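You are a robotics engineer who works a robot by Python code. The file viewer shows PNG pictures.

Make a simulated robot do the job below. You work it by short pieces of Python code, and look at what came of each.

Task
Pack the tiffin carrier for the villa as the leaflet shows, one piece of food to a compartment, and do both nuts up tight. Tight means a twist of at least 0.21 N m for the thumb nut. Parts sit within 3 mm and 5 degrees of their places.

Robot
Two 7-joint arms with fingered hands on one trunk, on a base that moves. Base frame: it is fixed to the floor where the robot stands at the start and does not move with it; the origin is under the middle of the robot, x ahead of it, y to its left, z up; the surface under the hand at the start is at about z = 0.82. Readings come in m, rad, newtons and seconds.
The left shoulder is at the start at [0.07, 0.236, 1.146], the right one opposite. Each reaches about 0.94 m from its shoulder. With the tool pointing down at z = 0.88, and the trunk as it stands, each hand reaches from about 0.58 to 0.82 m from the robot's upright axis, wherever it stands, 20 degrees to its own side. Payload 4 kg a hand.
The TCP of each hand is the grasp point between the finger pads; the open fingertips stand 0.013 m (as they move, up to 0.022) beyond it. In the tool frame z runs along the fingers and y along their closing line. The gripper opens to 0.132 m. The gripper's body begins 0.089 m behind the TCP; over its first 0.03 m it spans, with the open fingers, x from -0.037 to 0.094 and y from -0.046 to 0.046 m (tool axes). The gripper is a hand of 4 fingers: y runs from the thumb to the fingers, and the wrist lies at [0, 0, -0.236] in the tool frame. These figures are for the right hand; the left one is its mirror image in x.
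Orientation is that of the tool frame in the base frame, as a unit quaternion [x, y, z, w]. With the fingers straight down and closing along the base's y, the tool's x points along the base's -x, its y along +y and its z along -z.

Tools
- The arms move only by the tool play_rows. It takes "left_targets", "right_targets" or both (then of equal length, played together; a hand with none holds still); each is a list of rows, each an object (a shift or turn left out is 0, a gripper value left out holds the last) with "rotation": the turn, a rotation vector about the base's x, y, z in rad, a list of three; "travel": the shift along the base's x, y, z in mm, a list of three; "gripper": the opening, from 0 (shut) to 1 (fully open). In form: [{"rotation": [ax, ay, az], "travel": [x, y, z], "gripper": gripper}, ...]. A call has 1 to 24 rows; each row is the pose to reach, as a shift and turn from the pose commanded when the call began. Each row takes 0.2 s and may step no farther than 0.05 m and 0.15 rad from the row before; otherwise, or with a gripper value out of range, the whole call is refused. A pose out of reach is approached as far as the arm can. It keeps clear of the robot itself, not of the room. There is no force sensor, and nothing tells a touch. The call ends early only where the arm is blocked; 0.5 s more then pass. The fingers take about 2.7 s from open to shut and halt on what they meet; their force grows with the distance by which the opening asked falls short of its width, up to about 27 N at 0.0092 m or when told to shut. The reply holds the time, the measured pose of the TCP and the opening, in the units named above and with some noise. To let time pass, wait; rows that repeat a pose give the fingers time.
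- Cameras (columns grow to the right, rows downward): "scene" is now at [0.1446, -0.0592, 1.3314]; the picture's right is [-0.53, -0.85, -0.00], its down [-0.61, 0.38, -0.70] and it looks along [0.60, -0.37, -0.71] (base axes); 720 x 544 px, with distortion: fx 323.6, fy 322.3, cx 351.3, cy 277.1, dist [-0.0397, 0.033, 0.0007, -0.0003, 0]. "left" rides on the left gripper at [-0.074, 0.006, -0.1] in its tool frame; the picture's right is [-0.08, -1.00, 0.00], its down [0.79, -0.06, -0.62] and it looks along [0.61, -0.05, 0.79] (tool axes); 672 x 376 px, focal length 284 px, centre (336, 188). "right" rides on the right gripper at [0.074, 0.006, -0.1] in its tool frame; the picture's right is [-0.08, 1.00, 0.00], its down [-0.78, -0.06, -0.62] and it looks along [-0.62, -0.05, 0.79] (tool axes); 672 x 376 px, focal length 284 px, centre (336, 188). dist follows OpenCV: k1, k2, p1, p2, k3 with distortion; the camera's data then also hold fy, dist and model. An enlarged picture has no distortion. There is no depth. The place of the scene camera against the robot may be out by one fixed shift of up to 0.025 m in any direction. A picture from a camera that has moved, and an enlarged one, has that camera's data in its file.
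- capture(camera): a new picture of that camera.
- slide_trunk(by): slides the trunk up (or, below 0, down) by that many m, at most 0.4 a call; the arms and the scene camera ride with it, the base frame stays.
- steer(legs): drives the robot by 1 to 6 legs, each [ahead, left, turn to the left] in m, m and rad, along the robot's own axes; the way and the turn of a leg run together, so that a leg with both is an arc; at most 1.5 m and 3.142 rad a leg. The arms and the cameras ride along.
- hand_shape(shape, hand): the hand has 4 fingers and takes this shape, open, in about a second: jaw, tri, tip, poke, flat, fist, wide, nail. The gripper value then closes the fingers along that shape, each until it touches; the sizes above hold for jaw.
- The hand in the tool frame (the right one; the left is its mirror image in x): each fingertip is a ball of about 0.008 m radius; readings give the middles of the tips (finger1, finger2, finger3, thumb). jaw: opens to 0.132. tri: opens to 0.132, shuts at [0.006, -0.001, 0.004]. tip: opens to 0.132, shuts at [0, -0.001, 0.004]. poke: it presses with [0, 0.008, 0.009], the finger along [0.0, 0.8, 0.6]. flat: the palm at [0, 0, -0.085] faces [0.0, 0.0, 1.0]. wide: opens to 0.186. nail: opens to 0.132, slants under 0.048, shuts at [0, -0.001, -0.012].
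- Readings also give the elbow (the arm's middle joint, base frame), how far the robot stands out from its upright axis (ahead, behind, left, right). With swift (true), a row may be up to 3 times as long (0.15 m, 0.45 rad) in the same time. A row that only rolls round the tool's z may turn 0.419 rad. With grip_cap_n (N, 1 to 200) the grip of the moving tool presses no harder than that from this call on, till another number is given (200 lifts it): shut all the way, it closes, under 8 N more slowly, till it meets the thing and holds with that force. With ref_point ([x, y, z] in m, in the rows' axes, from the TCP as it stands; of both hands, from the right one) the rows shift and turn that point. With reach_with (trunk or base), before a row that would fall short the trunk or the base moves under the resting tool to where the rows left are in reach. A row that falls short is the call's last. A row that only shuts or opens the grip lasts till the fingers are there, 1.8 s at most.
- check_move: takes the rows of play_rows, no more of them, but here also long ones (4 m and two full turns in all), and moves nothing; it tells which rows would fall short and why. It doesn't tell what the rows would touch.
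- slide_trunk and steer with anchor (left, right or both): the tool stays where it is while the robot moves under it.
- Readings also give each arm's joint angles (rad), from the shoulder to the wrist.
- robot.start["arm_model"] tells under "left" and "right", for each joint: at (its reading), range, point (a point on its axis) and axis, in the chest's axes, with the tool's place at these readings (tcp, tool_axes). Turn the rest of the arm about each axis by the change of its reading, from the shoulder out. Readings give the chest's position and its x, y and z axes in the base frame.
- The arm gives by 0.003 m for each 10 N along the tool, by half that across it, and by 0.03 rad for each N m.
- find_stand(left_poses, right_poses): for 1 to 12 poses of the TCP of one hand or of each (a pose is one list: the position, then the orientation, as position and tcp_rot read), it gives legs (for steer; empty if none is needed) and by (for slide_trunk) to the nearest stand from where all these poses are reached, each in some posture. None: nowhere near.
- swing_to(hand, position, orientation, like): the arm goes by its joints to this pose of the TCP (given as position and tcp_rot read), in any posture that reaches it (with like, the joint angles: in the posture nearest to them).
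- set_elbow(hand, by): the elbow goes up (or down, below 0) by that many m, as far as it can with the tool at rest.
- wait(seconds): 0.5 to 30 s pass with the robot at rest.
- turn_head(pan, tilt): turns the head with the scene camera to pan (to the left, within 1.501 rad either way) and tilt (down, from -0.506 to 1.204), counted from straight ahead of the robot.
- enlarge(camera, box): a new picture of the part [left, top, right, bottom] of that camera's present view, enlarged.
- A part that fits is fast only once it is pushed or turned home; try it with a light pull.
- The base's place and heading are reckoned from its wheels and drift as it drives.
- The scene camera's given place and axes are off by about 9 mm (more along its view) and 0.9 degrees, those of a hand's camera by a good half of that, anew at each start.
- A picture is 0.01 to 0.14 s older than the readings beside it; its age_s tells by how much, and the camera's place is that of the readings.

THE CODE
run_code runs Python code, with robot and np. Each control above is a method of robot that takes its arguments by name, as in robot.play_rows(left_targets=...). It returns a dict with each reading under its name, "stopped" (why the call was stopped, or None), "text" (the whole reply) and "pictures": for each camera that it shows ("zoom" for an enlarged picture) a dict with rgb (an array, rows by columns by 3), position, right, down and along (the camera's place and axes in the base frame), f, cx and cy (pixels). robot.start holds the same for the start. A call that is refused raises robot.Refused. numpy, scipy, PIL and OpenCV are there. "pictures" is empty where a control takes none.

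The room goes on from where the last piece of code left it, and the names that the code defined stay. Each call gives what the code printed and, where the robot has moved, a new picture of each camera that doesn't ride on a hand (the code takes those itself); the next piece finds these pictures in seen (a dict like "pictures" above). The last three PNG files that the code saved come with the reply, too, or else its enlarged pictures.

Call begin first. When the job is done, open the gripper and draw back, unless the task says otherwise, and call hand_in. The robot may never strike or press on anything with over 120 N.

Request:
begin()

```text
The code runs in /workdir/runs/start0.
time: 0.0
left_position: [0.4777, -0.0859, 1.1455]
left_tcp_rot: [0.0, 1.0, 0.001, -0.001]
left_grip_width: 0.1319
left_shape: jaw
left_fingertips: [[-0.023, 0.0746, 0.0051], [0.0002, 0.0744, 0.005], [0.0221, 0.0741, 0.0052], [-0.0001, -0.0758, 0.0045]]
left_joint angles: [2.628, -0.182, -2.136, 1.316, -1.1, 1.189, -1.662]
left_elbow: [0.248, 0.1473, 1.431]
right_position: [0.3476, -0.5313, 1.1577]
right_tcp_rot: [-0.001, 1.0, 0.0, -0.001]
right_grip_width: 0.1319
right_shape: jaw
right_fingertips: [[0.0222, 0.0737, 0.0057], [0.0003, 0.0737, 0.0047], [-0.0221, 0.0742, 0.005], [0.0004, -0.0757, 0.0044]]
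right_joint angles: [0.134, 2.546, -0.15, 1.705, -1.463, 0.96, 0.042]
right_elbow: [0.0626, -0.4361, 1.431]
trunk travel left (down, up): [-0.625, 0.315]
robot x, y, heading: [-0.001, -0.0007, -0.001]
stands out: [0.578, 0.288, 0.3, 0.619]
chest position: [0.0035, -0.0014, 1.146]
chest axes: [[1.0, 0.0, -0.0024], [0.0, 1.0, 0.002], [0.0024, -0.002, 1.0]]
head pan, tilt: [-0.553, 0.792]
at 0 s; pictures: scene
```

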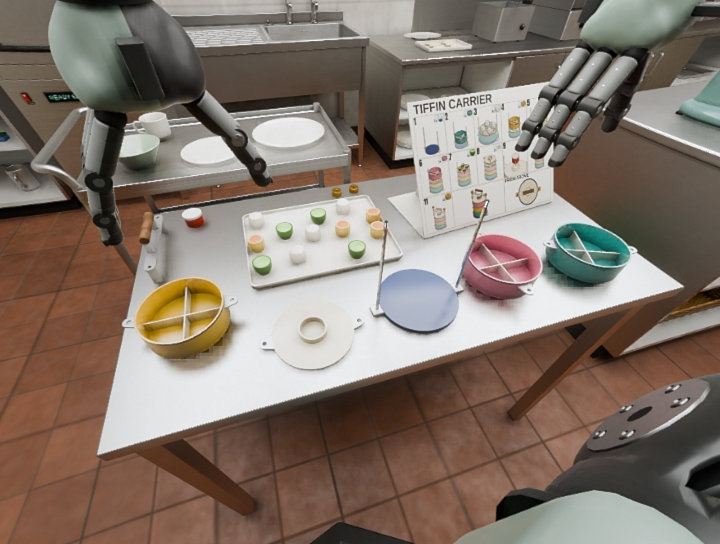

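```python
print(robot.start.keys())
print(robot.start['arm_model'])
print({k:v for k,v in robot.start['pictures']['scene'].items() if k!='rgb'})
r=robot.enlarge(camera='scene',box=[400,80,570,240])
print(r['text'])
from PIL import Image
Image.fromarray(r['pictures']['zoom']['rgb']).save('a.png')
print(r['pictures']['zoom']['rgb'].shape)
r=robot.enlarge(camera='scene',box=[115,175,415,375])
Image.fromarray(r['pictures']['zoom']['rgb']).save('b.png')
r=robot.enlarge(camera='scene',box=[355,175,655,375])
Image.fromarray(r['pictures']['zoom']['rgb']).save('c.png')
```

```text
dict_keys(['stopped', 'text', 'time', 'left_position', 'left_tcp_rot', 'left_grip_width', 'left_shape', 'left_fingertips', 'left_joint angles', 'left_elbow', 'right_position', 'right_tcp_rot', 'right_grip_width', 'right_shape', 'right_fingertips', 'right_joint angles', 'right_elbow', 'trunk travel left (down, up)', 'robot x, y, heading', 'stands out', 'chest position', 'chest axes', 'head pan, tilt', 'pictures', 'arm_model'])
{'left': {'at': [2.62759, -0.18099, -2.13663, 1.31668, -1.09886, 1.18944, -1.66155], 'range': [[-1.15192, 2.96706], [-0.40143, 2.56563], [-2.56563, 2.56563], [0.03491, 2.51327], [-1.46608, 1.46608], [-2.00713, 2.00713], [-3.00197, 3.00197]], 'point': [[0.0673, 0.1646, 0.0001], [0.0673, 0.2378, 0.0], [0.1174, 0.2193, 0.0894], [0.2469, 0.1498, 0.2857], [0.3989, -0.087, 0.2687], [0.4716, -0.0805, 0.2397], [0.4718, -0.0806, 0.1847]], 'axis': [[0.0, -1.0, 0.002], [-0.872, 0.001, 0.4895], [-0.4815, 0.1783, -0.8581], [0.7833, 0.5267, -0.3301], [-0.3672, -0.0365, -0.9294], [-0.0906, 0.9959, -0.0033], [-0.0038, 0.0029, 1.0]], 'slides': [False, False, False, False, False, False, False], 'tcp': [0.4725, -0.0811, 0.0034], 'tool_axes': [[-1.0, 0.0, -0.0038], [0.0, 1.0, -0.0029], [0.0038, -0.0029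, -1.0]]}, 'right': {'at': [0.13526, 2.54696, -0.14992, 1.70588, -1.46224, 0.96045, 0.04171], 'range': [[-1.15192, 2.96706], [-0.40143, 2.56563], [-2.56563, 2.56563], [0.03491, 2.51327], [-1.46608, 1.46608], [-2.00713, 2.00713], [-3.00197, 3.00197]], 'point': [[0.0673, -0.1599, 0.0008], [0.0673, -0.2332, 0.0009], [0.0554, -0.2914, 0.0865], [0.0589, -0.4311, 0.288], [0.3389, -0.4622, 0.2975], [0.3418, -0.5266, 0.2527], [0.342, -0.5268, 0.1977]], 'axis': [[0.0, -1.0, 0.002], [-0.9905, -0.0003, -0.1372], [-0.1136, -0.5585, 0.8217], [0.072, 0.8202, 0.5675], [0.0209, -0.5701, 0.8213], [0.9991, 0.0419, 0.0037], [0.0038, -0.0031, -1.0]], 'slides': [False, False, False, False, False, False, False], 'tcp': [0.3427, -0.5273, 0.0164], 'tool_axes': [[-1.0, -0.0002, -0.0038], [-0.0002, 1.0, -0.0031], [0.0038, -0.0031, -1.0]]}}
{'position': array([ 0.1446, -0.0592,  1.3314]), 'right': array([-5.259e-01, -8.505e-01, -5.000e-04]), 'down': array([-0.6076,  0.3761, -0.6995]), 'along': array([ 0.5951, -0.3676, -0.7146]), 'f': 323.6, 'cx': 351.3, 'cy': 277.1, 'fy': 322.3, 'dist': array([-0.0397,  0.033 ,  0.0007, -0.0003,  0.    ]), 'model': 'radial', 'age_s': 0.016}
3.35 times; it has an f, cx and cy of its own
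(546, 720, 3)
at 0 s; pictures: a.png, b.png, c.png
```

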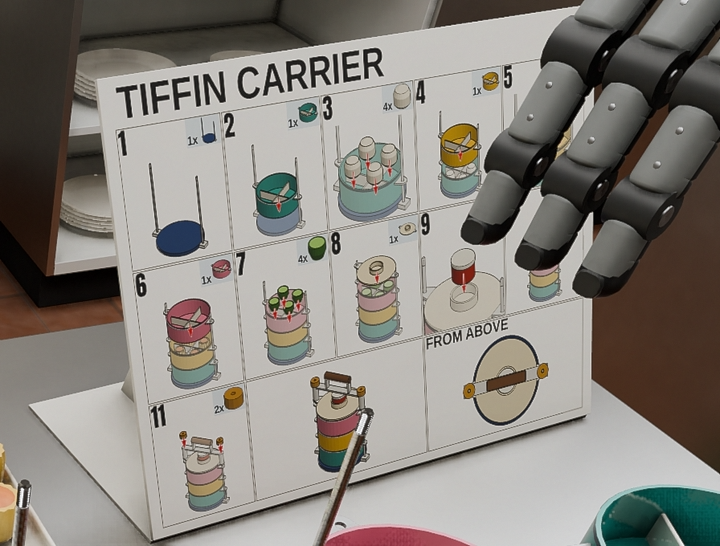

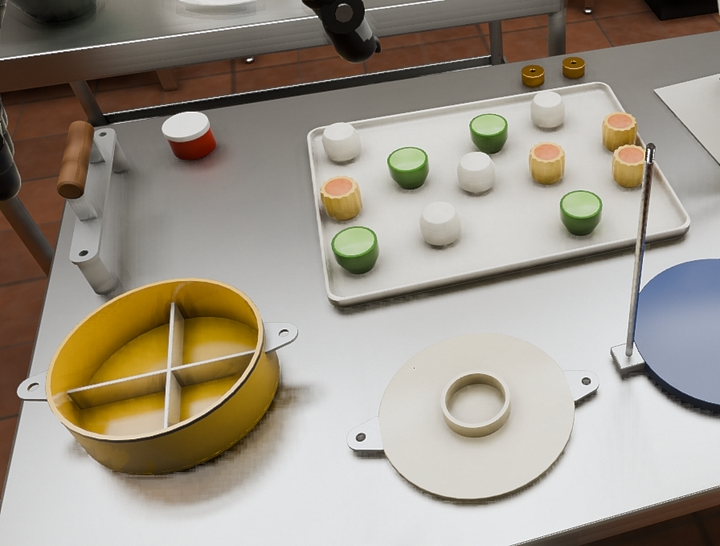

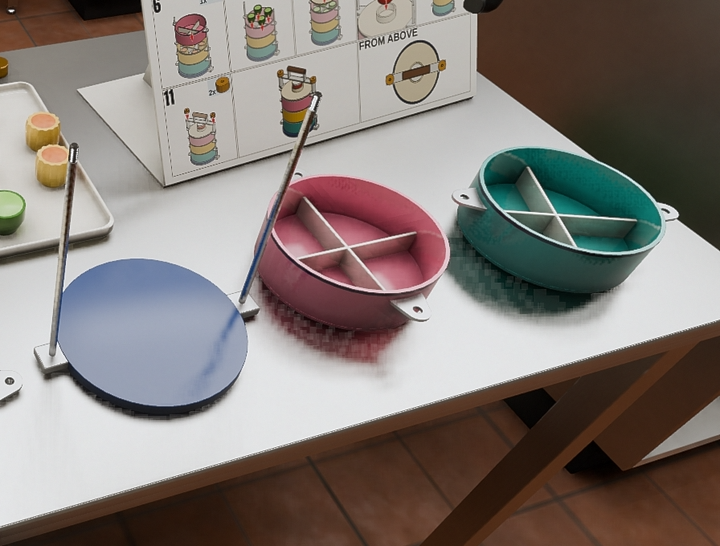

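```python
import cv2, time
from scipy.spatial.transform import Rotation as Rot
np.set_printoptions(precision=4,suppress=True,linewidth=150)
def ray(p,u,v):
    f=p['f']; fy=p.get('fy',f)
    if 'dist' in p and p['dist'] is not None:
        K=np.array([[f,0,p['cx']],[0,fy,p['cy']],[0,0,1.]])
        x,y=cv2.undistortPoints(np.array([[[u,v]]],float),K,np.array(p['dist'],float))[0,0]
    else:
        x=(u-p['cx'])/f; y=(v-p['cy'])/fy
    d=x*np.array(p['right'])+y*np.array(p['down'])+np.array(p['along'])
    return np.array(p['position']),d/np.linalg.norm(d)
def onz(p,u,v,z):
    o,d=ray(p,u,v); return o+d*(z-o[2])/d[2]
def proj(p,X):
    X=np.atleast_2d(np.array(X,float))-np.array(p['position'])
    c=np.stack([X@np.array(p['right']),X@np.array(p['down']),X@np.array(p['along'])],1)
    x=c[:,0]/c[:,2]; y=c[:,1]/c[:,2]
    if 'dist' in p and p['dist'] is not None:
        k1,k2,p1,p2,k3=p['dist']; r2=x*x+y*y; s=1+k1*r2+k2*r2**2+k3*r2**3
        x,y=x*s+2*p1*x*y+p2*(r2+2*x*x), y*s+p1*(r2+2*y*y)+2*p2*x*y
    return np.stack([x*p['f']+p['cx'],y*p.get('fy',p['f'])+p['cy']],1)
def save(p,name,s=1):
    im=Image.fromarray(p['rgb'] if isinstance(p,dict) else p)
    if s!=1: im=im.resize((int(im.width*s),int(im.height*s)),Image.LANCZOS)
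    im.save(name)
S0=robot.start['pictures']['scene']
for n,(u,v,z) in dict(tFL=(99,455,.82),tFR=(683,288,.82),tBL=(157,209,.82),base=(419,300,.83),rodL=(377,311,.83),rodR=(459,289,.83),yellow=(181,309,.87),lid=(313,335,.825),pink=(503,258,.87),teal=(591,243,.87),jar=(192,214,.85),nut1=(337,191,.83),nut2=(354,188,.83),handle=(153,250,.84),trayFL=(253,289,.825),trayFR=(403,256,.825),trayBL=(243,215,.825),trayBR=(368,194,.825),leafL=(425,239,.82),leafR=(553,203,.82)).items():
    print(n,onz(S0,u,v,z))
```

```text
tFL [0.4556 0.1769 0.82  ]
tFR [ 0.1673 -0.9124  0.82  ]
tBL [1.0902 0.0024 0.82  ]
base [ 0.4343 -0.3997  0.83  ]
rodL [ 0.4559 -0.3108  0.83  ]
rodR [ 0.4132 -0.4911  0.83  ]
yellow [0.6234 0.0121 0.87  ]
lid [ 0.4749 -0.1792  0.825 ]
pink [ 0.4072 -0.6022  0.87  ]
teal [ 0.3364 -0.8137  0.87  ]
jar [ 0.9605 -0.0757  0.85  ]
nut1 [ 0.8878 -0.4689  0.83  ]
nut2 [ 0.8759 -0.5206  0.83  ]
handle [0.8745 0.036  0.84  ]
trayFL [ 0.6459 -0.1239  0.825 ]
trayFR [ 0.5617 -0.4592  0.825 ]
trayBL [ 0.923  -0.1943  0.825 ]
trayBR [ 0.8325 -0.5421  0.825 ]
leafL [ 0.5874 -0.5501  0.82  ]
leafR [ 0.5197 -0.9782  0.82  ]
at 0 s; pictures: none, as the robot has not moved
```

```python
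r=robot.capture(camera='left'); save(r['pictures']['left'],'a.png',1.5); print({k:v for k,v in r['pictures']['left'].items() if k!='rgb'})
r=robot.capture(camera='right'); save(r['pictures']['right'],'b.png',1.5); print({k:v for k,v in r['pictures']['right'].items() if k!='rgb'})
print(r['text'])
print(r.keys())
```

```text
{'position': array([ 0.5523, -0.08  ,  1.2459]), 'right': array([ 0.0764, -0.9971, -0.0012]), 'down': array([-0.7841, -0.0609,  0.6176]), 'along': array([-0.6158, -0.0463, -0.7866]), 'f': 283.5, 'cx': 336.0, 'cy': 188.0, 'age_s': 0.035}
{'position': array([ 0.2746, -0.5263,  1.2574]), 'right': array([0.0767, 0.997 , 0.0017]), 'down': array([ 0.786 , -0.0615,  0.6151]), 'along': array([ 0.6134, -0.0459, -0.7884]), 'f': 283.5, 'cx': 336.0, 'cy': 188.0, 'age_s': 0.047}
taken
dict_keys(['stopped', 'text', 'taken', 'pictures'])
at 0 s; pictures: a.png, b.png
```

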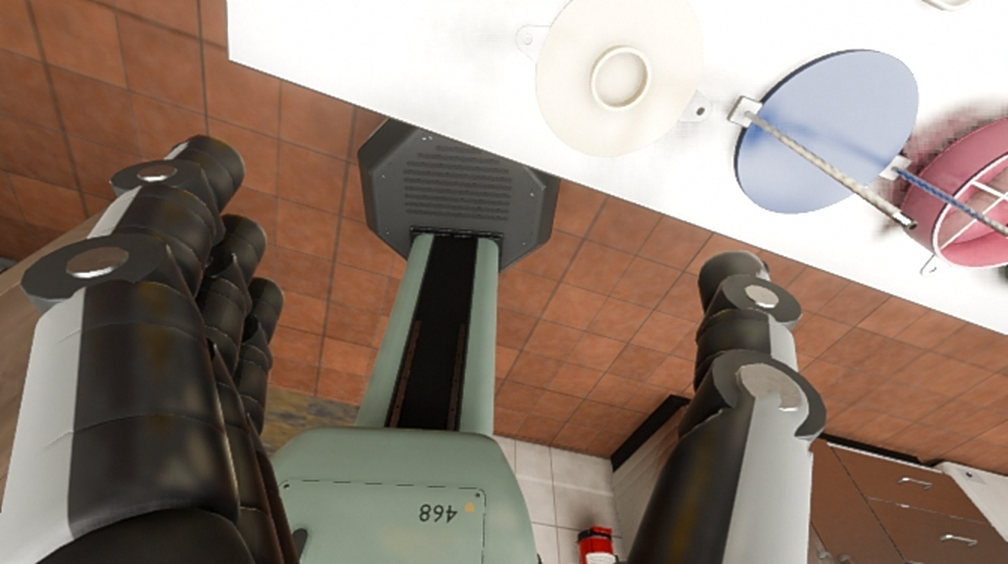

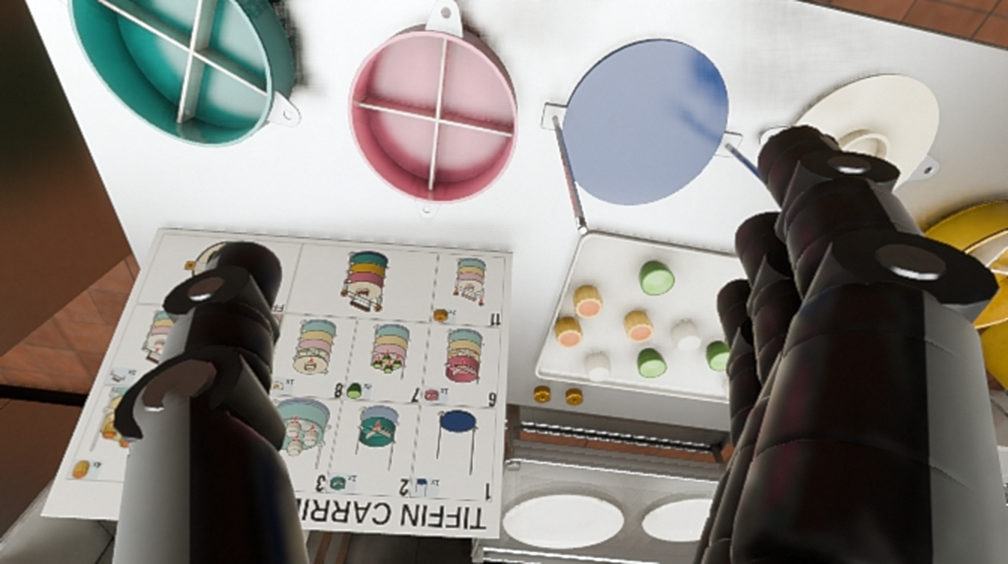

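```python
last={}
def upd(r):
    for k,v in r.items():
        if k not in('pictures','text'): last[k]=v
    return r
upd(robot.start)
def meas(h): return np.array(last[h+'_position']),Rot.from_quat(last[h+'_tcp_rot'])
cmd={h:list(meas(h)) for h in('left','right')}
def sync(h=None):
    for hh in ([h] if h else ['left','right']): cmd[hh]=list(meas(hh))
def Rz(a): return Rot.from_rotvec([0,0,a])
D0=Rot.from_quat([0,1,0,0])
def down(deg): return Rz(np.radians(deg))*D0   # yaw 0: tool y along +y
def yaw_of(R):
    y=R.apply([0,1,0]); return np.degrees(np.arctan2(-y[0],y[1]))
def show(h):
    p,R=meas(h); e=(R*cmd[h][1].inv()).as_rotvec()
    print(h,'pos',p,'err mm',np.round((p-cmd[h][0])*1000,1),'rot err deg',np.round(np.degrees(e),2),'yaw %.1f'%yaw_of(R),'w',last[h+'_grip_width'],'t',last['time'])
def mkrows(h,way,step=0.04,astep=0.13):
    p0,R0=cmd[h]; pc,Rc=p0,R0; rows=[]
    for w in way:
        p=np.array(w[0],float) if w[0] is not None else pc; R=w[1] if len(w)>1 and w[1] is not None else Rc; g=w[2] if len(w)>2 else None
        rv=(R*Rc.inv()).as_rotvec()
        n=max(1,int(np.ceil(max(np.linalg.norm(p-pc)/step,np.linalg.norm(rv)/astep)-1e-9)))
        for i in range(1,n+1):
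            rows.append((pc+(p-pc)*i/n,Rot.from_rotvec(rv*i/n)*Rc,g))
        pc,Rc=p,R
    return rows
def torows(h,rows):
    p0,R0=cmd[h]; out=[]
    for p,R,g in rows:
        d={'travel':[float(x) for x in (p-p0)*1000],'rotation':[float(x) for x in (R*R0.inv()).as_rotvec()]}
        if g is not None: d['gripper']=float(g)
        out.append(d)
    return out
def play(h,rows,quiet=False,**kw):
    r=None
    while rows:
        ch=rows[:22]; rows=rows[22:]
        r=upd(robot.play_rows(**{h+'_targets':torows(h,ch)},**kw))
        cmd[h]=[ch[-1][0],ch[-1][1]]
        if r['stopped']:
            print('STOPPED',r['stopped']); show(h); sync(h); return r
    if not quiet: show(h)
    return r
def go(h,p=None,R=None,g=None,step=0.04,astep=0.13,quiet=False,**kw):
    return play(h,mkrows(h,[(p,R,g)],step,astep),quiet,**kw)
def path(h,way,step=0.04,astep=0.13,quiet=False,**kw):
    return play(h,mkrows(h,way,step,astep),quiet,**kw)
def rel(h,d,**kw): return go(h,cmd[h][0]+np.array(d,float),**kw)
def check(h,way):
    rows=mkrows(h,way,10,3)
    r=robot.check_move(**{h+'_targets':torows(h,rows)}); return r['text']
def cap(c): return robot.capture(camera=c)['pictures'][c]
def zoom(c,box): return robot.enlarge(camera=c,box=[int(b) for b in box])['pictures']['zoom']
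r=rel('right',[-0.08,0,0.08])
print(r['text'])
save(zoom('scene',[405,82,495,162]),'a.png',1.5)
save(zoom('scene',[475,80,565,160]),'b.png',1.5)
save(zoom('scene',[420,140,560,240]),'c.png',1.5)
```

```text
right pos [ 0.3401 -0.5301  1.1627] err mm [ 72.5   1.2 -75. ] rot err deg [-0.11 -0.46 -0.11] yaw -0.0 w 0.1319 t 1.5
time: 1.5
left_position: [0.4776, -0.0857, 1.1454]
left_tcp_rot: [0.0, 1.0, 0.001, -0.001]
left_grip_width: 0.1319
left_shape: jaw
left_fingertips: [[-0.023, 0.0746, 0.0051], [0.0002, 0.0744, 0.005], [0.0221, 0.0741, 0.0052], [-0.0001, -0.0758, 0.0045]]
left_joint angles: [2.628, -0.182, -2.138, 1.316, -1.1, 1.192, -1.663]
left_elbow: [0.248, 0.1473, 1.431]
right_position: [0.3401, -0.5301, 1.1627]
right_tcp_rot: [0.0, 1.0, -0.001, 0.003]
right_grip_width: 0.1319
right_shape: jaw
right_fingertips: [[0.0222, 0.0737, 0.0057], [0.0003, 0.0737, 0.0047], [-0.0221, 0.0742, 0.005], [0.0004, -0.0757, 0.0044]]
right_joint angles: [0.166, 2.555, -0.157, 1.723, -1.475, 0.963, 0.035]
right_elbow: [0.0496, -0.4311, 1.4341]
right hand out of reach, approached as far as the arm can: row 1 (row 1: joint 2, 5 at its end (1 is at the shoulder); short by 0.03 m and 0.0 rad)
right joints allow a turn about the tool's z of: [2.967, -2.967]
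trunk travel left (down, up): [-0.625, 0.315]
robot x, y, heading: [-0.001, -0.0007, -0.001]
stands out: [0.578, 0.288, 0.3, 0.617]
chest position: [0.0035, -0.0014, 1.146]
chest axes: [[1.0, 0.0, -0.0024], [0.0, 1.0, 0.002], [0.0024, -0.002, 1.0]]
head pan, tilt: [-0.553, 0.792]
at 1 s; pictures: scene, a.png, b.png, c.png
```

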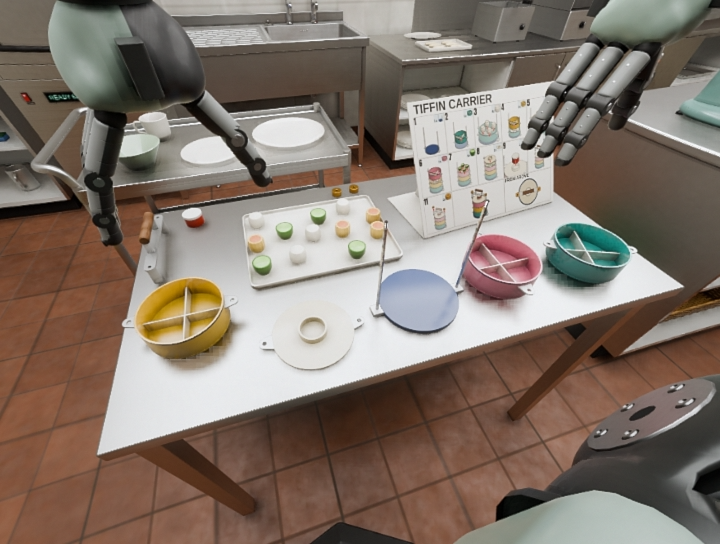

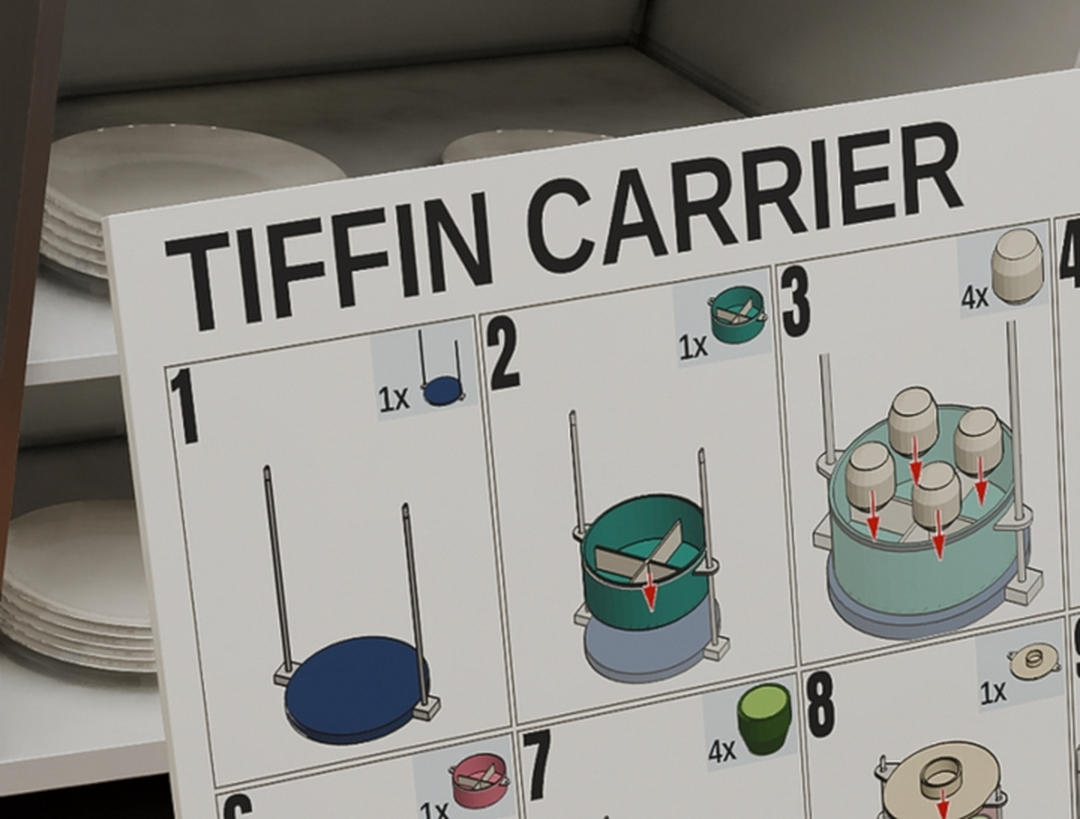

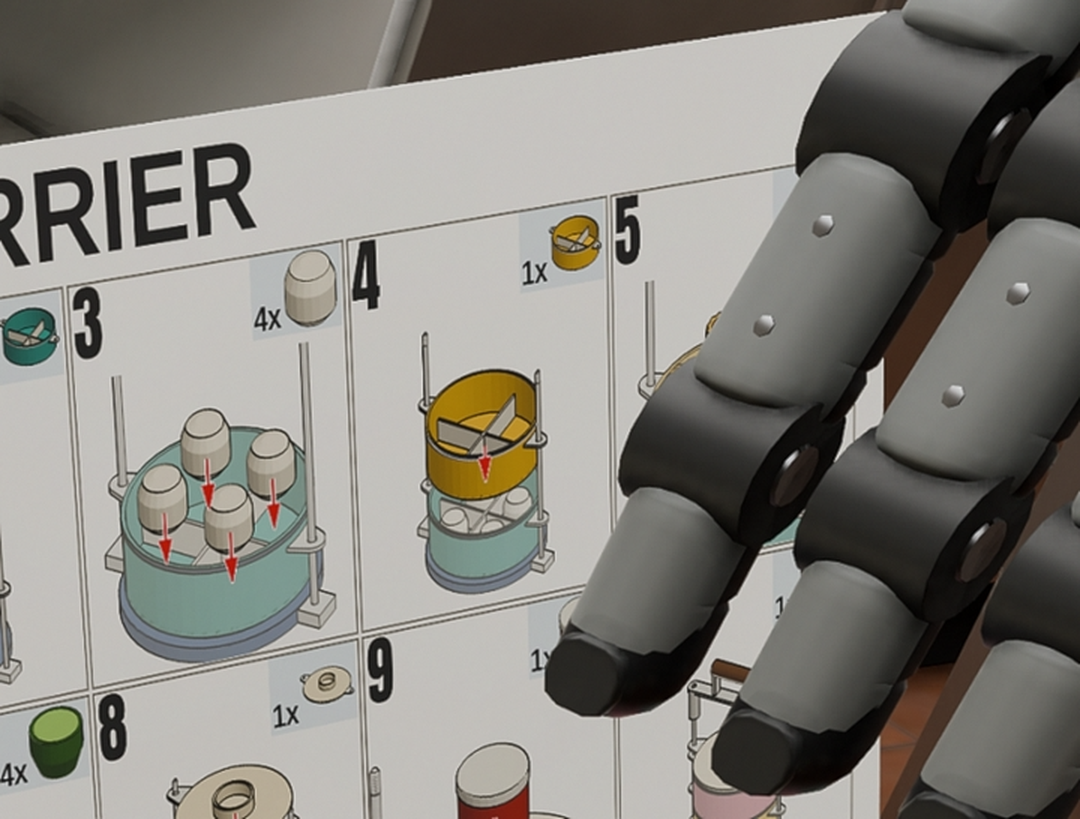

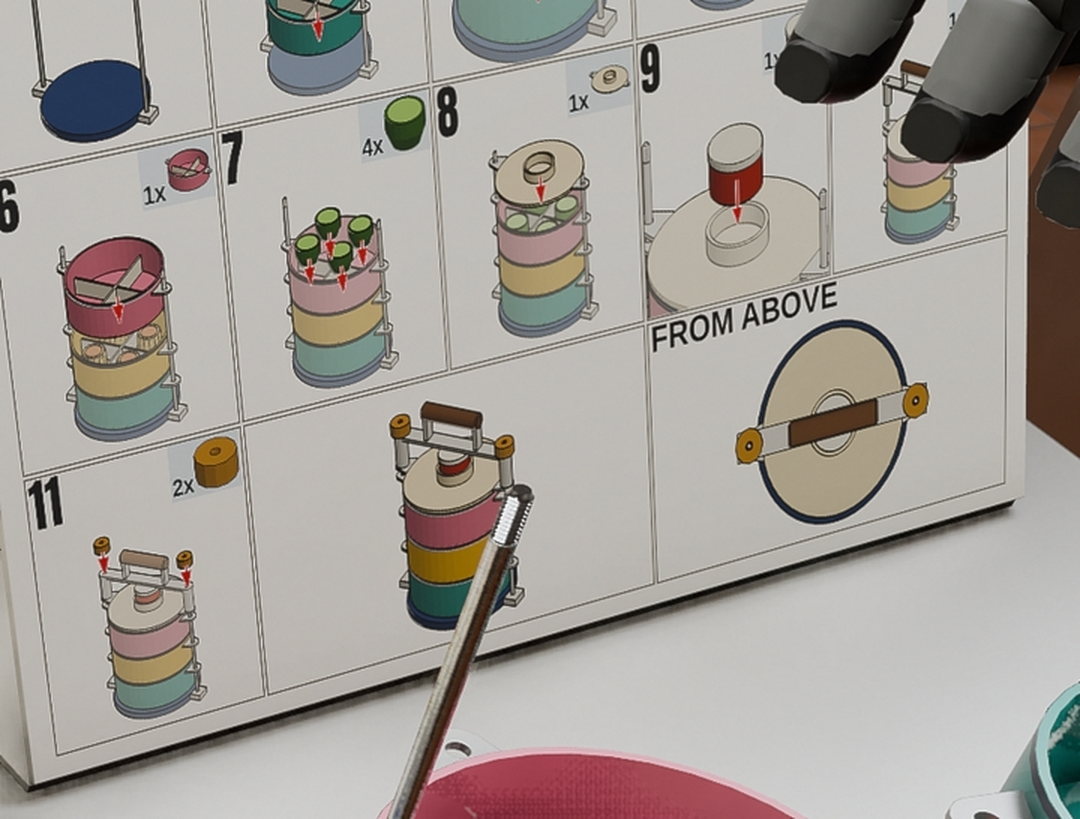

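```python
sync()
def play(h,rows,quiet=False,**kw):
    r=None
    while rows:
        ch=rows[:22]; rows=rows[22:]
        r=upd(robot.play_rows(**{h+'_targets':torows(h,ch)},**kw))
        cmd[h]=[ch[-1][0],ch[-1][1]]
        bad=[l for l in r['text'].split('\n') if 'out of reach' in l or 'short' in l]
        if r['stopped'] or bad:
            print('STOPPED',r['stopped'],bad); show(h); sync(h); raise RuntimeError('move fell short')
    if not quiet: show(h)
    return r
AM=robot.start['arm_model']
def fk_chest(h,q,allp=False):
    m=AM[h]; R=np.eye(3); t=np.zeros(3); pts=[]; axs=[]
    for i in range(7):
        a=np.array(m['axis'][i]); a=a/np.linalg.norm(a); p=np.array(m['point'][i])
        pts.append(R@p+t); axs.append(R@a)
        Ri=Rot.from_rotvec(a*(q[i]-m['at'][i])).as_matrix()
        t=t+R@(p-Ri@p); R=R@Ri
    P=R@np.array(m['tcp'])+t; Rt=R@np.array(m['tool_axes']).T
    return (P,Rt,np.array(pts),np.array(axs)) if allp else (P,Rt)
def chest(): return np.array(last['chest position']),np.array(last['chest axes']).T
for h in('left','right'):
    P,Rt=fk_chest(h,last[h+'_joint angles']); c,Rc=chest(); print(c+Rc@P,last[h+'_position'])
from scipy.optimize import least_squares
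def ik(h,P,R,c,Rc=np.eye(3),q0=None,w=0.01):
    m=AM[h]; rg=np.array(m['range']); mid=rg.mean(1); half=(rg[:,1]-rg[:,0])/2
    Pc=Rc.T@(np.array(P)-c); Rm=Rc.T@R.as_matrix()
    def f(q):
        p,Rt=fk_chest(h,q)
        return np.r_[(p-Pc)*10,Rot.from_matrix(Rt@Rm.T).as_rotvec()*2,w*((q-mid)/half)**3]
    q0=np.clip(last[h+'_joint angles'] if q0 is None else q0,rg[:,0]+1e-3,rg[:,1]-1e-3)
    s=least_squares(f,q0,bounds=(rg[:,0],rg[:,1]))
    e=np.linalg.norm(s.fun[:6]); marg=np.minimum(s.x-rg[:,0],rg[:,1]-s.x)
    return s.x,e,marg.min()
for zc in(1.146,1.3,1.45):
  print('chest',zc)
  for z in(0.85,1.1):
    for y in(-0.0,-0.2,-0.4):
        s=''
        for x in(0.3,0.4,0.5,0.6,0.7,0.8):
            q,e,mg=ik('right',[x,y,z],down(0),np.array([0,0,zc]),q0=np.array([0.5,0.8,0,1.5,0,0.5,0]))
            s+=' %.1f:%s'%(x,('%.2f'%mg if e<0.01 else ' -- '))
        print(' z',z,'y',y,s)
```

```text
[ 0.4758 -0.0822  1.1481] [0.4776, -0.0857, 1.1454]
[ 0.3381 -0.5269  1.1658] [0.3401, -0.5301, 1.1627]
chest 1.146
 z 0.85 y -0.0  0.3:0.20 0.4:0.40 0.5:0.38 0.6:0.33 0.7:0.13 0.8: -- 
 z 0.85 y -0.2  0.3: --  0.4:0.09 0.5:0.30 0.6:0.30 0.7:0.22 0.8: -- 
 z 0.85 y -0.4  0.3:0.06 0.4:0.35 0.5:0.26 0.6:0.21 0.7:0.00 0.8: -- 
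 z 1.1 y -0.0  0.3:0.35 0.4:0.34 0.5:0.34 0.6:0.09 0.7: --  0.8: -- 
 z 1.1 y -0.2  0.3:0.09 0.4:0.03 0.5: --  0.6:0.06 0.7: --  0.8: -- 
 z 1.1 y -0.4  0.3:0.12 0.4:0.10 0.5:0.00 0.6: --  0.7: --  0.8: -- 
chest 1.3
 z 0.85 y -0.0  0.3: --  0.4:0.37 0.5:0.36 0.6:0.31 0.7:0.09 0.8: -- 
 z 0.85 y -0.2  0.3:0.15 0.4:0.32 0.5:0.34 0.6:0.34 0.7:0.15 0.8: -- 
 z 0.85 y -0.4  0.3:0.29 0.4:0.27 0.5:0.30 0.6:0.31 0.7:0.46 0.8: -- 
 z 1.1 y -0.0  0.3:0.19 0.4:0.40 0.5:0.38 0.6:0.34 0.7: --  0.8: -- 
 z 1.1 y -0.2  0.3: --  0.4:0.11 0.5:0.00 0.6:0.28 0.7:0.04 0.8: -- 
 z 1.1 y -0.4  0.3:0.05 0.4:0.33 0.5:0.21 0.6:0.02 0.7: --  0.8: -- 
chest 1.45
 z 0.85 y -0.0  0.3:0.39 0.4:0.38 0.5:0.30 0.6:0.22 0.7: --  0.8: -- 
 z 0.85 y -0.2  0.3:0.42 0.4:0.42 0.5:0.41 0.6:0.38 0.7: --  0.8: -- 
 z 0.85 y -0.4  0.3:0.61 0.4:0.51 0.5:0.46 0.6:0.65 0.7: --  0.8: -- 
 z 1.1 y -0.0  0.3:0.25 0.4:0.39 0.5:0.37 0.6:0.33 0.7:0.14 0.8: -- 
 z 1.1 y -0.2  0.3: --  0.4:0.06 0.5:0.32 0.6:0.32 0.7:0.28 0.8: -- 
 z 1.1 y -0.4  0.3:0.11 0.4:0.39 0.5:0.20 0.6:0.25 0.7:0.01 0.8: --
at 1 s; pictures: none, as the robot has not moved
```

```python
rng=np.random.default_rng(0)
def iks(h,P,R,c,Rc=np.eye(3),n=12):
    rg=np.array(AM[h]['range']); out=[]
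    for i in range(n):
        q,e,mg=ik(h,P,R,c,Rc,q0=rg[:,0]+rng.random(7)*(rg[:,1]-rg[:,0]),w=0.03)
        if e<0.01 and not any(np.abs(q-o[0]).max()<0.3 for o in out): out.append((q,mg))
    return sorted(out,key=lambda o:-o[1])
for zc in (1.146,1.4):
  for P in ([0.5,-0.3,0.87],[0.5,-0.3,1.1],[0.5,0,0.87],[0.5,0,1.1]):
    print(zc,P)
    for q,mg in iks('right',P,down(0),np.array([0,0,zc]),n=8):
        print('   ',np.round(q,2),'%.2f'%mg,'elbow',fk_chest('right',q,True)[2][3]+[0,0,zc])
```

```text
1.146 [0.5, -0.3, 0.87]
    [ 2.11  0.85 -2.22  1.89 -1.25  0.26  0.97] 0.22 elbow [ 0.2891 -0.4778  1.2594]
    [-0.84  2.42  0.62  1.92 -1.    0.36  1.04] 0.15 elbow [ 0.2868 -0.4498  1.3099]
1.146 [0.5, -0.3, 1.1]
    [ 2.7  -0.33  2.43  1.77  1.04  0.95  1.91] 0.07 elbow [ 0.2323 -0.1401  1.4399]
    [-0.44  2.57  0.64  1.72 -1.33  0.84  0.8 ] 0.00 elbow [ 0.2177 -0.4062  1.4098]
1.146 [0.5, 0, 0.87]
    [ 2.02  0.12 -2.06  1.69 -1.09  0.4   1.56] 0.38 elbow [ 0.3866 -0.2465  1.2869]
1.146 [0.5, 0, 1.1]
    [ 2.53  0.05 -2.14  1.53 -1.12  0.98  1.42] 0.34 elbow [ 0.2814 -0.2228  1.4222]
1.4 [0.5, -0.3, 0.87]
    [ 1.27  0.81 -1.83  1.53 -1.09 -0.18  0.7 ] 0.38 elbow [ 0.3146 -0.4647  1.3176]
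    [ 1.63 -0.33  2.46  1.59  0.71  0.04  1.88] 0.07 elbow [ 0.4036 -0.1405  1.3966]
1.4 [0.5, -0.3, 1.1]
    [ 2.04  0.86 -2.19  1.88 -1.24  0.21  0.96] 0.23 elbow [ 0.2948 -0.4799  1.4963]
    [-0.9   2.42  0.61  1.92 -0.97  0.31  1.05] 0.15 elbow [ 0.2956 -0.4495  1.5517]
    [ 2.26 -0.34  2.54  1.94  0.72  0.38  1.7 ] 0.02 elbow [ 0.3411 -0.1348  1.5935]
1.4 [0.5, 0, 0.87]
    [ 1.33  0.08 -1.95  1.28 -1.12 -0.11  1.21] 0.34 elbow [ 0.4036 -0.2337  1.3084]
    [ 0.29 -0.12 -0.57  1.42  0.33 -1.74 -1.32] 0.27 elbow [ 0.1898 -0.1741  1.0797]
1.4 [0.5, 0, 1.1]
    [ 1.97  0.12 -2.06  1.68 -1.09  0.35  1.55] 0.38 elbow [ 0.3942 -0.2459  1.5221]
at 1 s; pictures: none, as the robot has not moved
```

```python
r=upd(robot.slide_trunk(by=0.22)); sync()
r=upd(robot.steer(legs=[[0,0,-0.258],[0.06,-0.25,0]])); sync()
print(r['text'])
r=upd(robot.turn_head(pan=0,tilt=0.9))
```

```text
time: 8.1
left_position: [0.4306, -0.4653, 1.3651]
left_tcp_rot: [0.135, 0.991, 0.003, -0.002]
left_grip_width: 0.1319
left_shape: jaw
left_fingertips: [[-0.023, 0.0746, 0.0051], [0.0002, 0.0744, 0.005], [0.0221, 0.0741, 0.0052], [-0.0001, -0.0758, 0.0045]]
left_joint angles: [2.628, -0.185, -2.138, 1.311, -1.105, 1.194, -1.669]
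left_elbow: [0.2734, -0.1781, 1.6505]
right_position: [0.1809, -0.8582, 1.3813]
right_tcp_rot: [0.135, 0.991, 0.001, 0.004]
right_grip_width: 0.1319
right_shape: jaw
right_fingertips: [[0.0222, 0.0737, 0.0057], [0.0003, 0.0737, 0.0047], [-0.0221, 0.0742, 0.005], [0.0004, -0.0757, 0.0044]]
right_joint angles: [0.164, 2.56, -0.164, 1.719, -1.466, 0.974, 0.033]
right_elbow: [-0.0714, -0.6825, 1.6563]
trunk travel left (down, up): [-0.844, 0.096]
robot x, y, heading: [-0.0062, -0.2552, -0.271]
stands out: [0.579, 0.288, 0.298, 0.62]
chest position: [-0.0039, -0.2593, 1.365]
chest axes: [[0.9639, -0.2662, -0.0027], [0.2662, 0.9639, 0.0037], [0.0016, -0.0042, 1.0]]
head pan, tilt: [-0.553, 0.792]
at 9 s; pictures: scene
```

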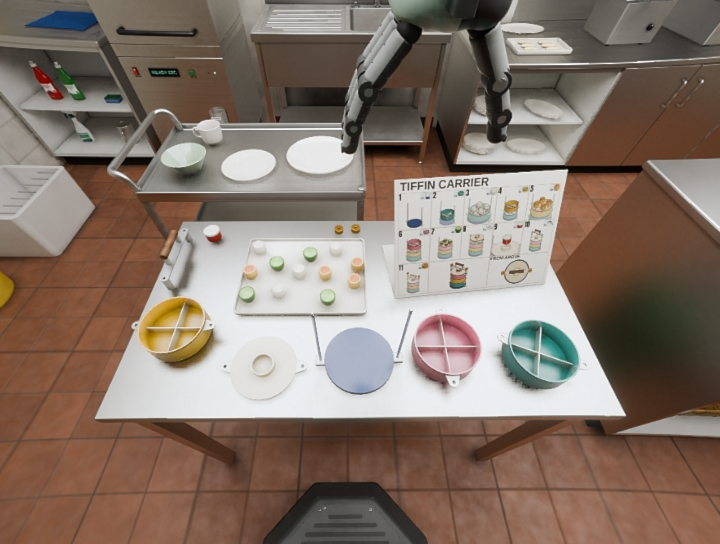

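```python
save(zoom('scene',[490,175,570,260]),'a.png',1.6)
save(zoom('scene',[392,215,500,297]),'b.png',1.6)
save(zoom('scene',[150,215,260,300]),'c.png',1.6)
```

```text
at 9 s; pictures: a.png, b.png, c.png
```

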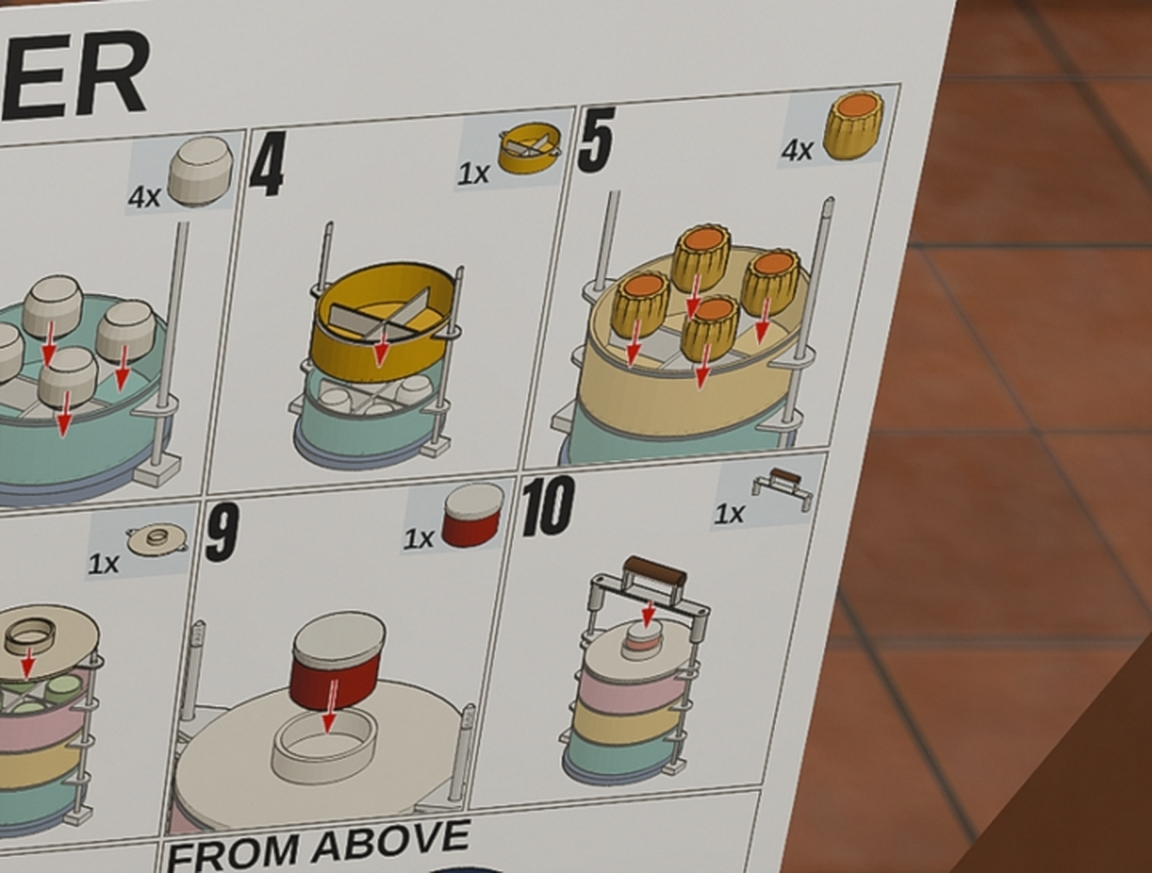

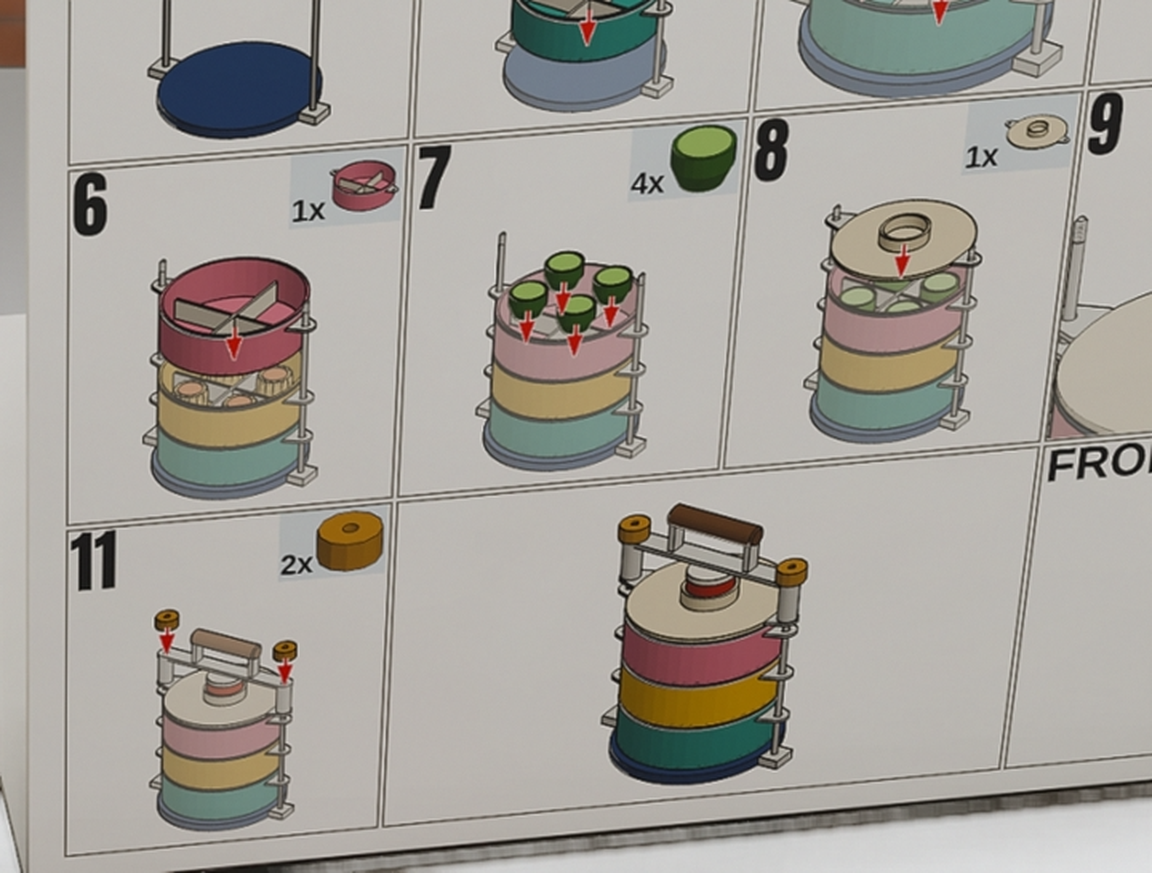

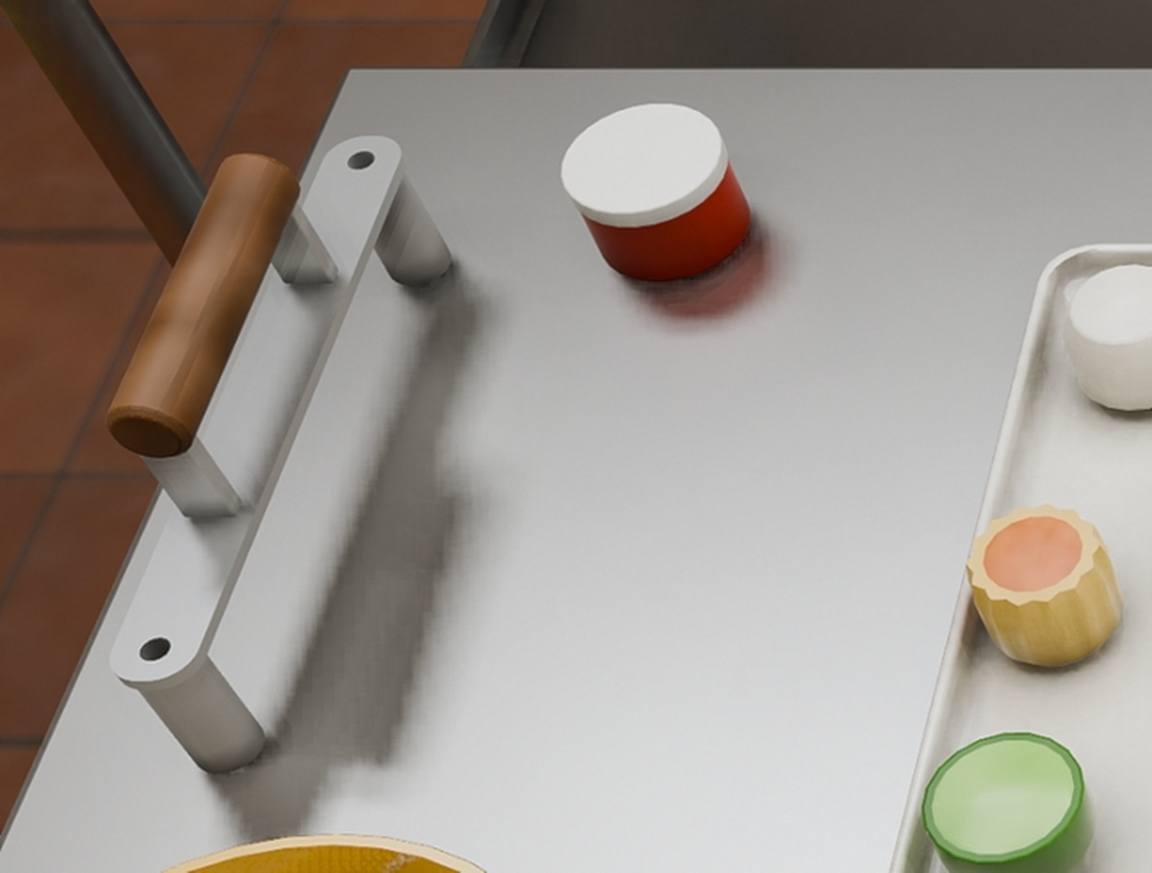

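```python
TH=-0.27; OW=np.array([-0.0062,-0.2552,0]); RW=Rz(TH)
def w2b(p): return RW.apply(np.array(p,float))+OW
def b2w(p): return RW.inv().apply(np.array(p,float)-OW)
def meas(h): return b2w(last[h+'_position']),RW.inv()*Rot.from_quat(last[h+'_tcp_rot'])
def torows(h,rows):
    p0,R0=cmd[h]; out=[]
    for p,R,g in rows:
        d={'travel':[float(x) for x in RW.apply(p-p0)*1000],'rotation':[float(x) for x in RW.apply((R*R0.inv()).as_rotvec())]}
        if g is not None: d['gripper']=float(g)
        out.append(d)
    return out
def picw(p):
    q=dict(p); q['position']=b2w(p['position'])
    for k in('right','down','along'): q[k]=RW.inv().apply(np.array(p[k],float))
    return q
def cap(c): return picw(robot.capture(camera=c)['pictures'][c])
def zoom(c,box): return picw(robot.enlarge(camera=c,box=[int(b) for b in box])['pictures']['zoom'])
def chest(): return b2w(last['chest position']),RW.inv().as_matrix()@np.array(last['chest axes']).T
def swing(h,p,R,like=None):
    kw={} if like is None else {'like':[float(x) for x in like]}
    r=upd(robot.swing_to(hand=h,position=[float(x) for x in w2b(p)],orientation=[float(x) for x in (RW*R).as_quat()],**kw))
    cmd[h]=[np.array(p,float),R]; show(h); print(last[h+'_joint angles']); 
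    if r['stopped']: print(r['text']); sync(h)
    return r
sync()
print(cmd)
print(check('left',[([0.42,0.3,1.25],down(60)),([0.42,0.3,1.25],down(150))]))
c,Rc=chest()
for q,mg in iks('right',[0.38,-0.35,1.25],down(30),c,Rc): print(q,mg)
for q,mg in iks('left',[0.38,0.35,1.25],down(150),c,Rc): print(q,mg)
```

```text
{'left': [array([ 0.4777, -0.0839,  1.3659]), Rotation.from_matrix(array([[-1.    , -0.0012, -0.0025],
                            [-0.0012,  1.    ,  0.0037],
                            [ 0.0025,  0.0037, -1.    ]]))], 'right': [array([ 0.3392, -0.5285,  1.3821]), Rotation.from_matrix(array([[-1.    ,  0.0008,  0.0059],
                            [ 0.0008,  1.    ,  0.0008],
                            [-0.0059,  0.0008, -1.    ]]))]}
every row is in reach
left fingertips at the last pose, as now bent (base frame): [[0.408, -0.112, 1.245], [0.424, -0.128, 1.245], [0.44, -0.145, 1.245], [0.531, -0.023, 1.247]]
[-0.055   2.3373  0.3032  2.2399 -1.1646  0.6994  0.4407] 0.22829099979976197
[ 2.9098  1.0063 -2.5266  2.2178 -1.4661  0.6287  0.3995] 2.220446049250313e-16
[ 2.7939 -0.4014  2.3133  2.2621  0.7646  0.7652  0.8648] 2.220446049250313e-16
[-0.0599  2.3372  0.3107  2.2415 -1.1638  0.6996  0.446 ] 0.22846066265421605
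[ 2.9004  1.0057 -2.5154  2.2183 -1.4661  0.6289  0.4045] 1.9093615577503442e-12
[ 2.799  -0.4014  2.3235  2.263   0.7606  0.7654  0.8691] 5.551115123125783e-17
at 9 s; pictures: scene
```

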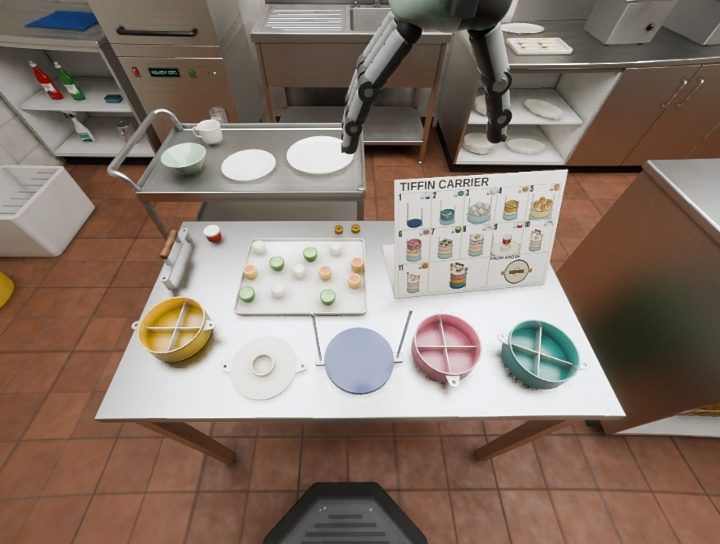

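```python
QA=np.array([1.7,0.5,-2.0,1.7,-1.1,0.1,0.5])
for z in(0.86,1.0,1.12,1.2):
    print('z',z)
    for y in(0.1,0.0,-0.1,-0.2,-0.3,-0.45):
        s=''
        for x in(0.3,0.35,0.4,0.45,0.5,0.6,0.7):
            q,e,mg=ik('right',[x,y,z],down(45),np.array([0,0,1.45]),q0=QA,w=0.03)
            s+=' %.2f:%s'%(x,('%.2f'%mg if e<0.01 else ' -- '))
        print('  y %5.2f'%y,s)
S1=cap('scene')
for n,(u,v,z) in dict(tFL=(95,419,.82),tFR=(625,416,.82),base=(360,360,.83),rodL=(321,362,.83),rodR=(397,360,.83),yellow=(173,323,.87),lid=(264,367,.825),pink=(447,343,.87),teal=(543,349,.87),jar=(212,231,.85),nut1=(339,228,.83),nut2=(355,227,.83),handle=(179,258,.86),leafL=(395,298,.82),leafR=(545,285,.82)).items():
    print(n,onz(S1,u,v,z))
```

```text
z 0.86
  y  0.10  0.30:0.26 0.35:0.28 0.40:0.28 0.45:0.24 0.50:0.16 0.60: --  0.70: -- 
  y  0.00  0.30:0.33 0.35:0.34 0.40:0.35 0.45:0.35 0.50:0.34 0.60:0.09 0.70: -- 
  y -0.10  0.30:0.36 0.35:0.38 0.40:0.38 0.45:0.39 0.50:0.38 0.60:0.35 0.70: -- 
  y -0.20  0.30:0.40 0.35:0.41 0.40:0.41 0.45:0.41 0.50:0.41 0.60:0.38 0.70: -- 
  y -0.30  0.30:0.49 0.35:0.46 0.40:0.45 0.45:0.44 0.50:0.43 0.60:0.40 0.70: -- 
  y -0.45  0.30:0.64 0.35:0.56 0.40:0.51 0.45:0.48 0.50:0.46 0.60:0.41 0.70: -- 
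z 1.0
  y  0.10  0.30:0.20 0.35:0.24 0.40:0.26 0.45:0.26 0.50:0.22 0.60: --  0.70: -- 
  y  0.00  0.30:0.36 0.35:0.37 0.40:0.37 0.45:0.37 0.50:0.36 0.60:0.31 0.70: -- 
  y -0.10  0.30:0.24 0.35:0.36 0.40:0.36 0.45:0.37 0.50:0.37 0.60:0.34 0.70: -- 
  y -0.20  0.30:0.15 0.35:0.29 0.40:0.33 0.45:0.34 0.50:0.35 0.60:0.34 0.70:0.16
  y -0.30  0.30:0.17 0.35:0.27 0.40:0.29 0.45:0.31 0.50:0.32 0.60:0.33 0.70:0.13
  y -0.45  0.30:0.38 0.35:0.28 0.40:0.27 0.45:0.28 0.50:0.30 0.60:0.31 0.70: -- 
z 1.12
  y  0.10  0.30:0.22 0.35:0.26 0.40:0.28 0.45:0.27 0.50:0.24 0.60:0.06 0.70: -- 
  y  0.00  0.30:0.23 0.35:0.36 0.40:0.41 0.45:0.40 0.50:0.38 0.60:0.33 0.70: -- 
  y -0.10  0.30:0.03 0.35:0.18 0.40:0.33 0.45:0.37 0.50:0.36 0.60:0.34 0.70:0.14
  y -0.20  0.30: --  0.35:0.09 0.40:0.26 0.45:0.30 0.50:0.31 0.60:0.31 0.70:0.27
  y -0.30  0.30: --  0.35:0.11 0.40:0.18 0.45:0.22 0.50:0.25 0.60:0.27 0.70:0.24
  y -0.45  0.30:0.19 0.35: --  0.40:0.00 0.45:0.09 0.50:0.15 0.60:0.22 0.70: -- 
z 1.2
  y  0.10  0.30:0.27 0.35:0.30 0.40:0.30 0.45:0.29 0.50:0.25 0.60:0.06 0.70: -- 
  y  0.00  0.30:0.18 0.35:0.32 0.40:0.42 0.45:0.40 0.50:0.39 0.60:0.34 0.70: -- 
  y -0.10  0.30: --  0.35:0.13 0.40:0.29 0.45:0.36 0.50:0.35 0.60:0.33 0.70:0.07
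  y -0.20  0.30: --  0.35:0.04 0.40:0.21 0.45:0.28 0.50:0.29 0.60:0.29 0.70:0.15
  y -0.30  0.30: --  0.35:0.06 0.40:0.13 0.45:0.17 0.50:0.20 0.60:0.24 0.70:0.11
  y -0.45  0.30: --  0.35: --  0.40: --  0.45:0.00 0.50:0.08 0.60:0.16 0.70: -- 
tFL [0.3359 0.5441 0.82  ]
tFR [ 0.3417 -0.581   0.82  ]
base [ 0.4649 -0.0196  0.83  ]
rodL [0.46   0.0708 0.83  ]
rodR [ 0.4647 -0.1057  0.83  ]
yellow [0.5404 0.4271 0.87  ]
lid [0.4496 0.2028 0.825 ]
pink [ 0.4878 -0.2174  0.87  ]
teal [ 0.4718 -0.4326  0.87  ]
jar [0.8786 0.4307 0.85  ]
nut1 [0.9111 0.0398 0.83  ]
nut2 [ 0.9157 -0.0111  0.83  ]
handle [0.7581 0.4893 0.86  ]
leafL [ 0.6471 -0.1171  0.82  ]
leafR [ 0.6905 -0.5424  0.82  ]
at 9 s; pictures: none, as the robot has not moved
```

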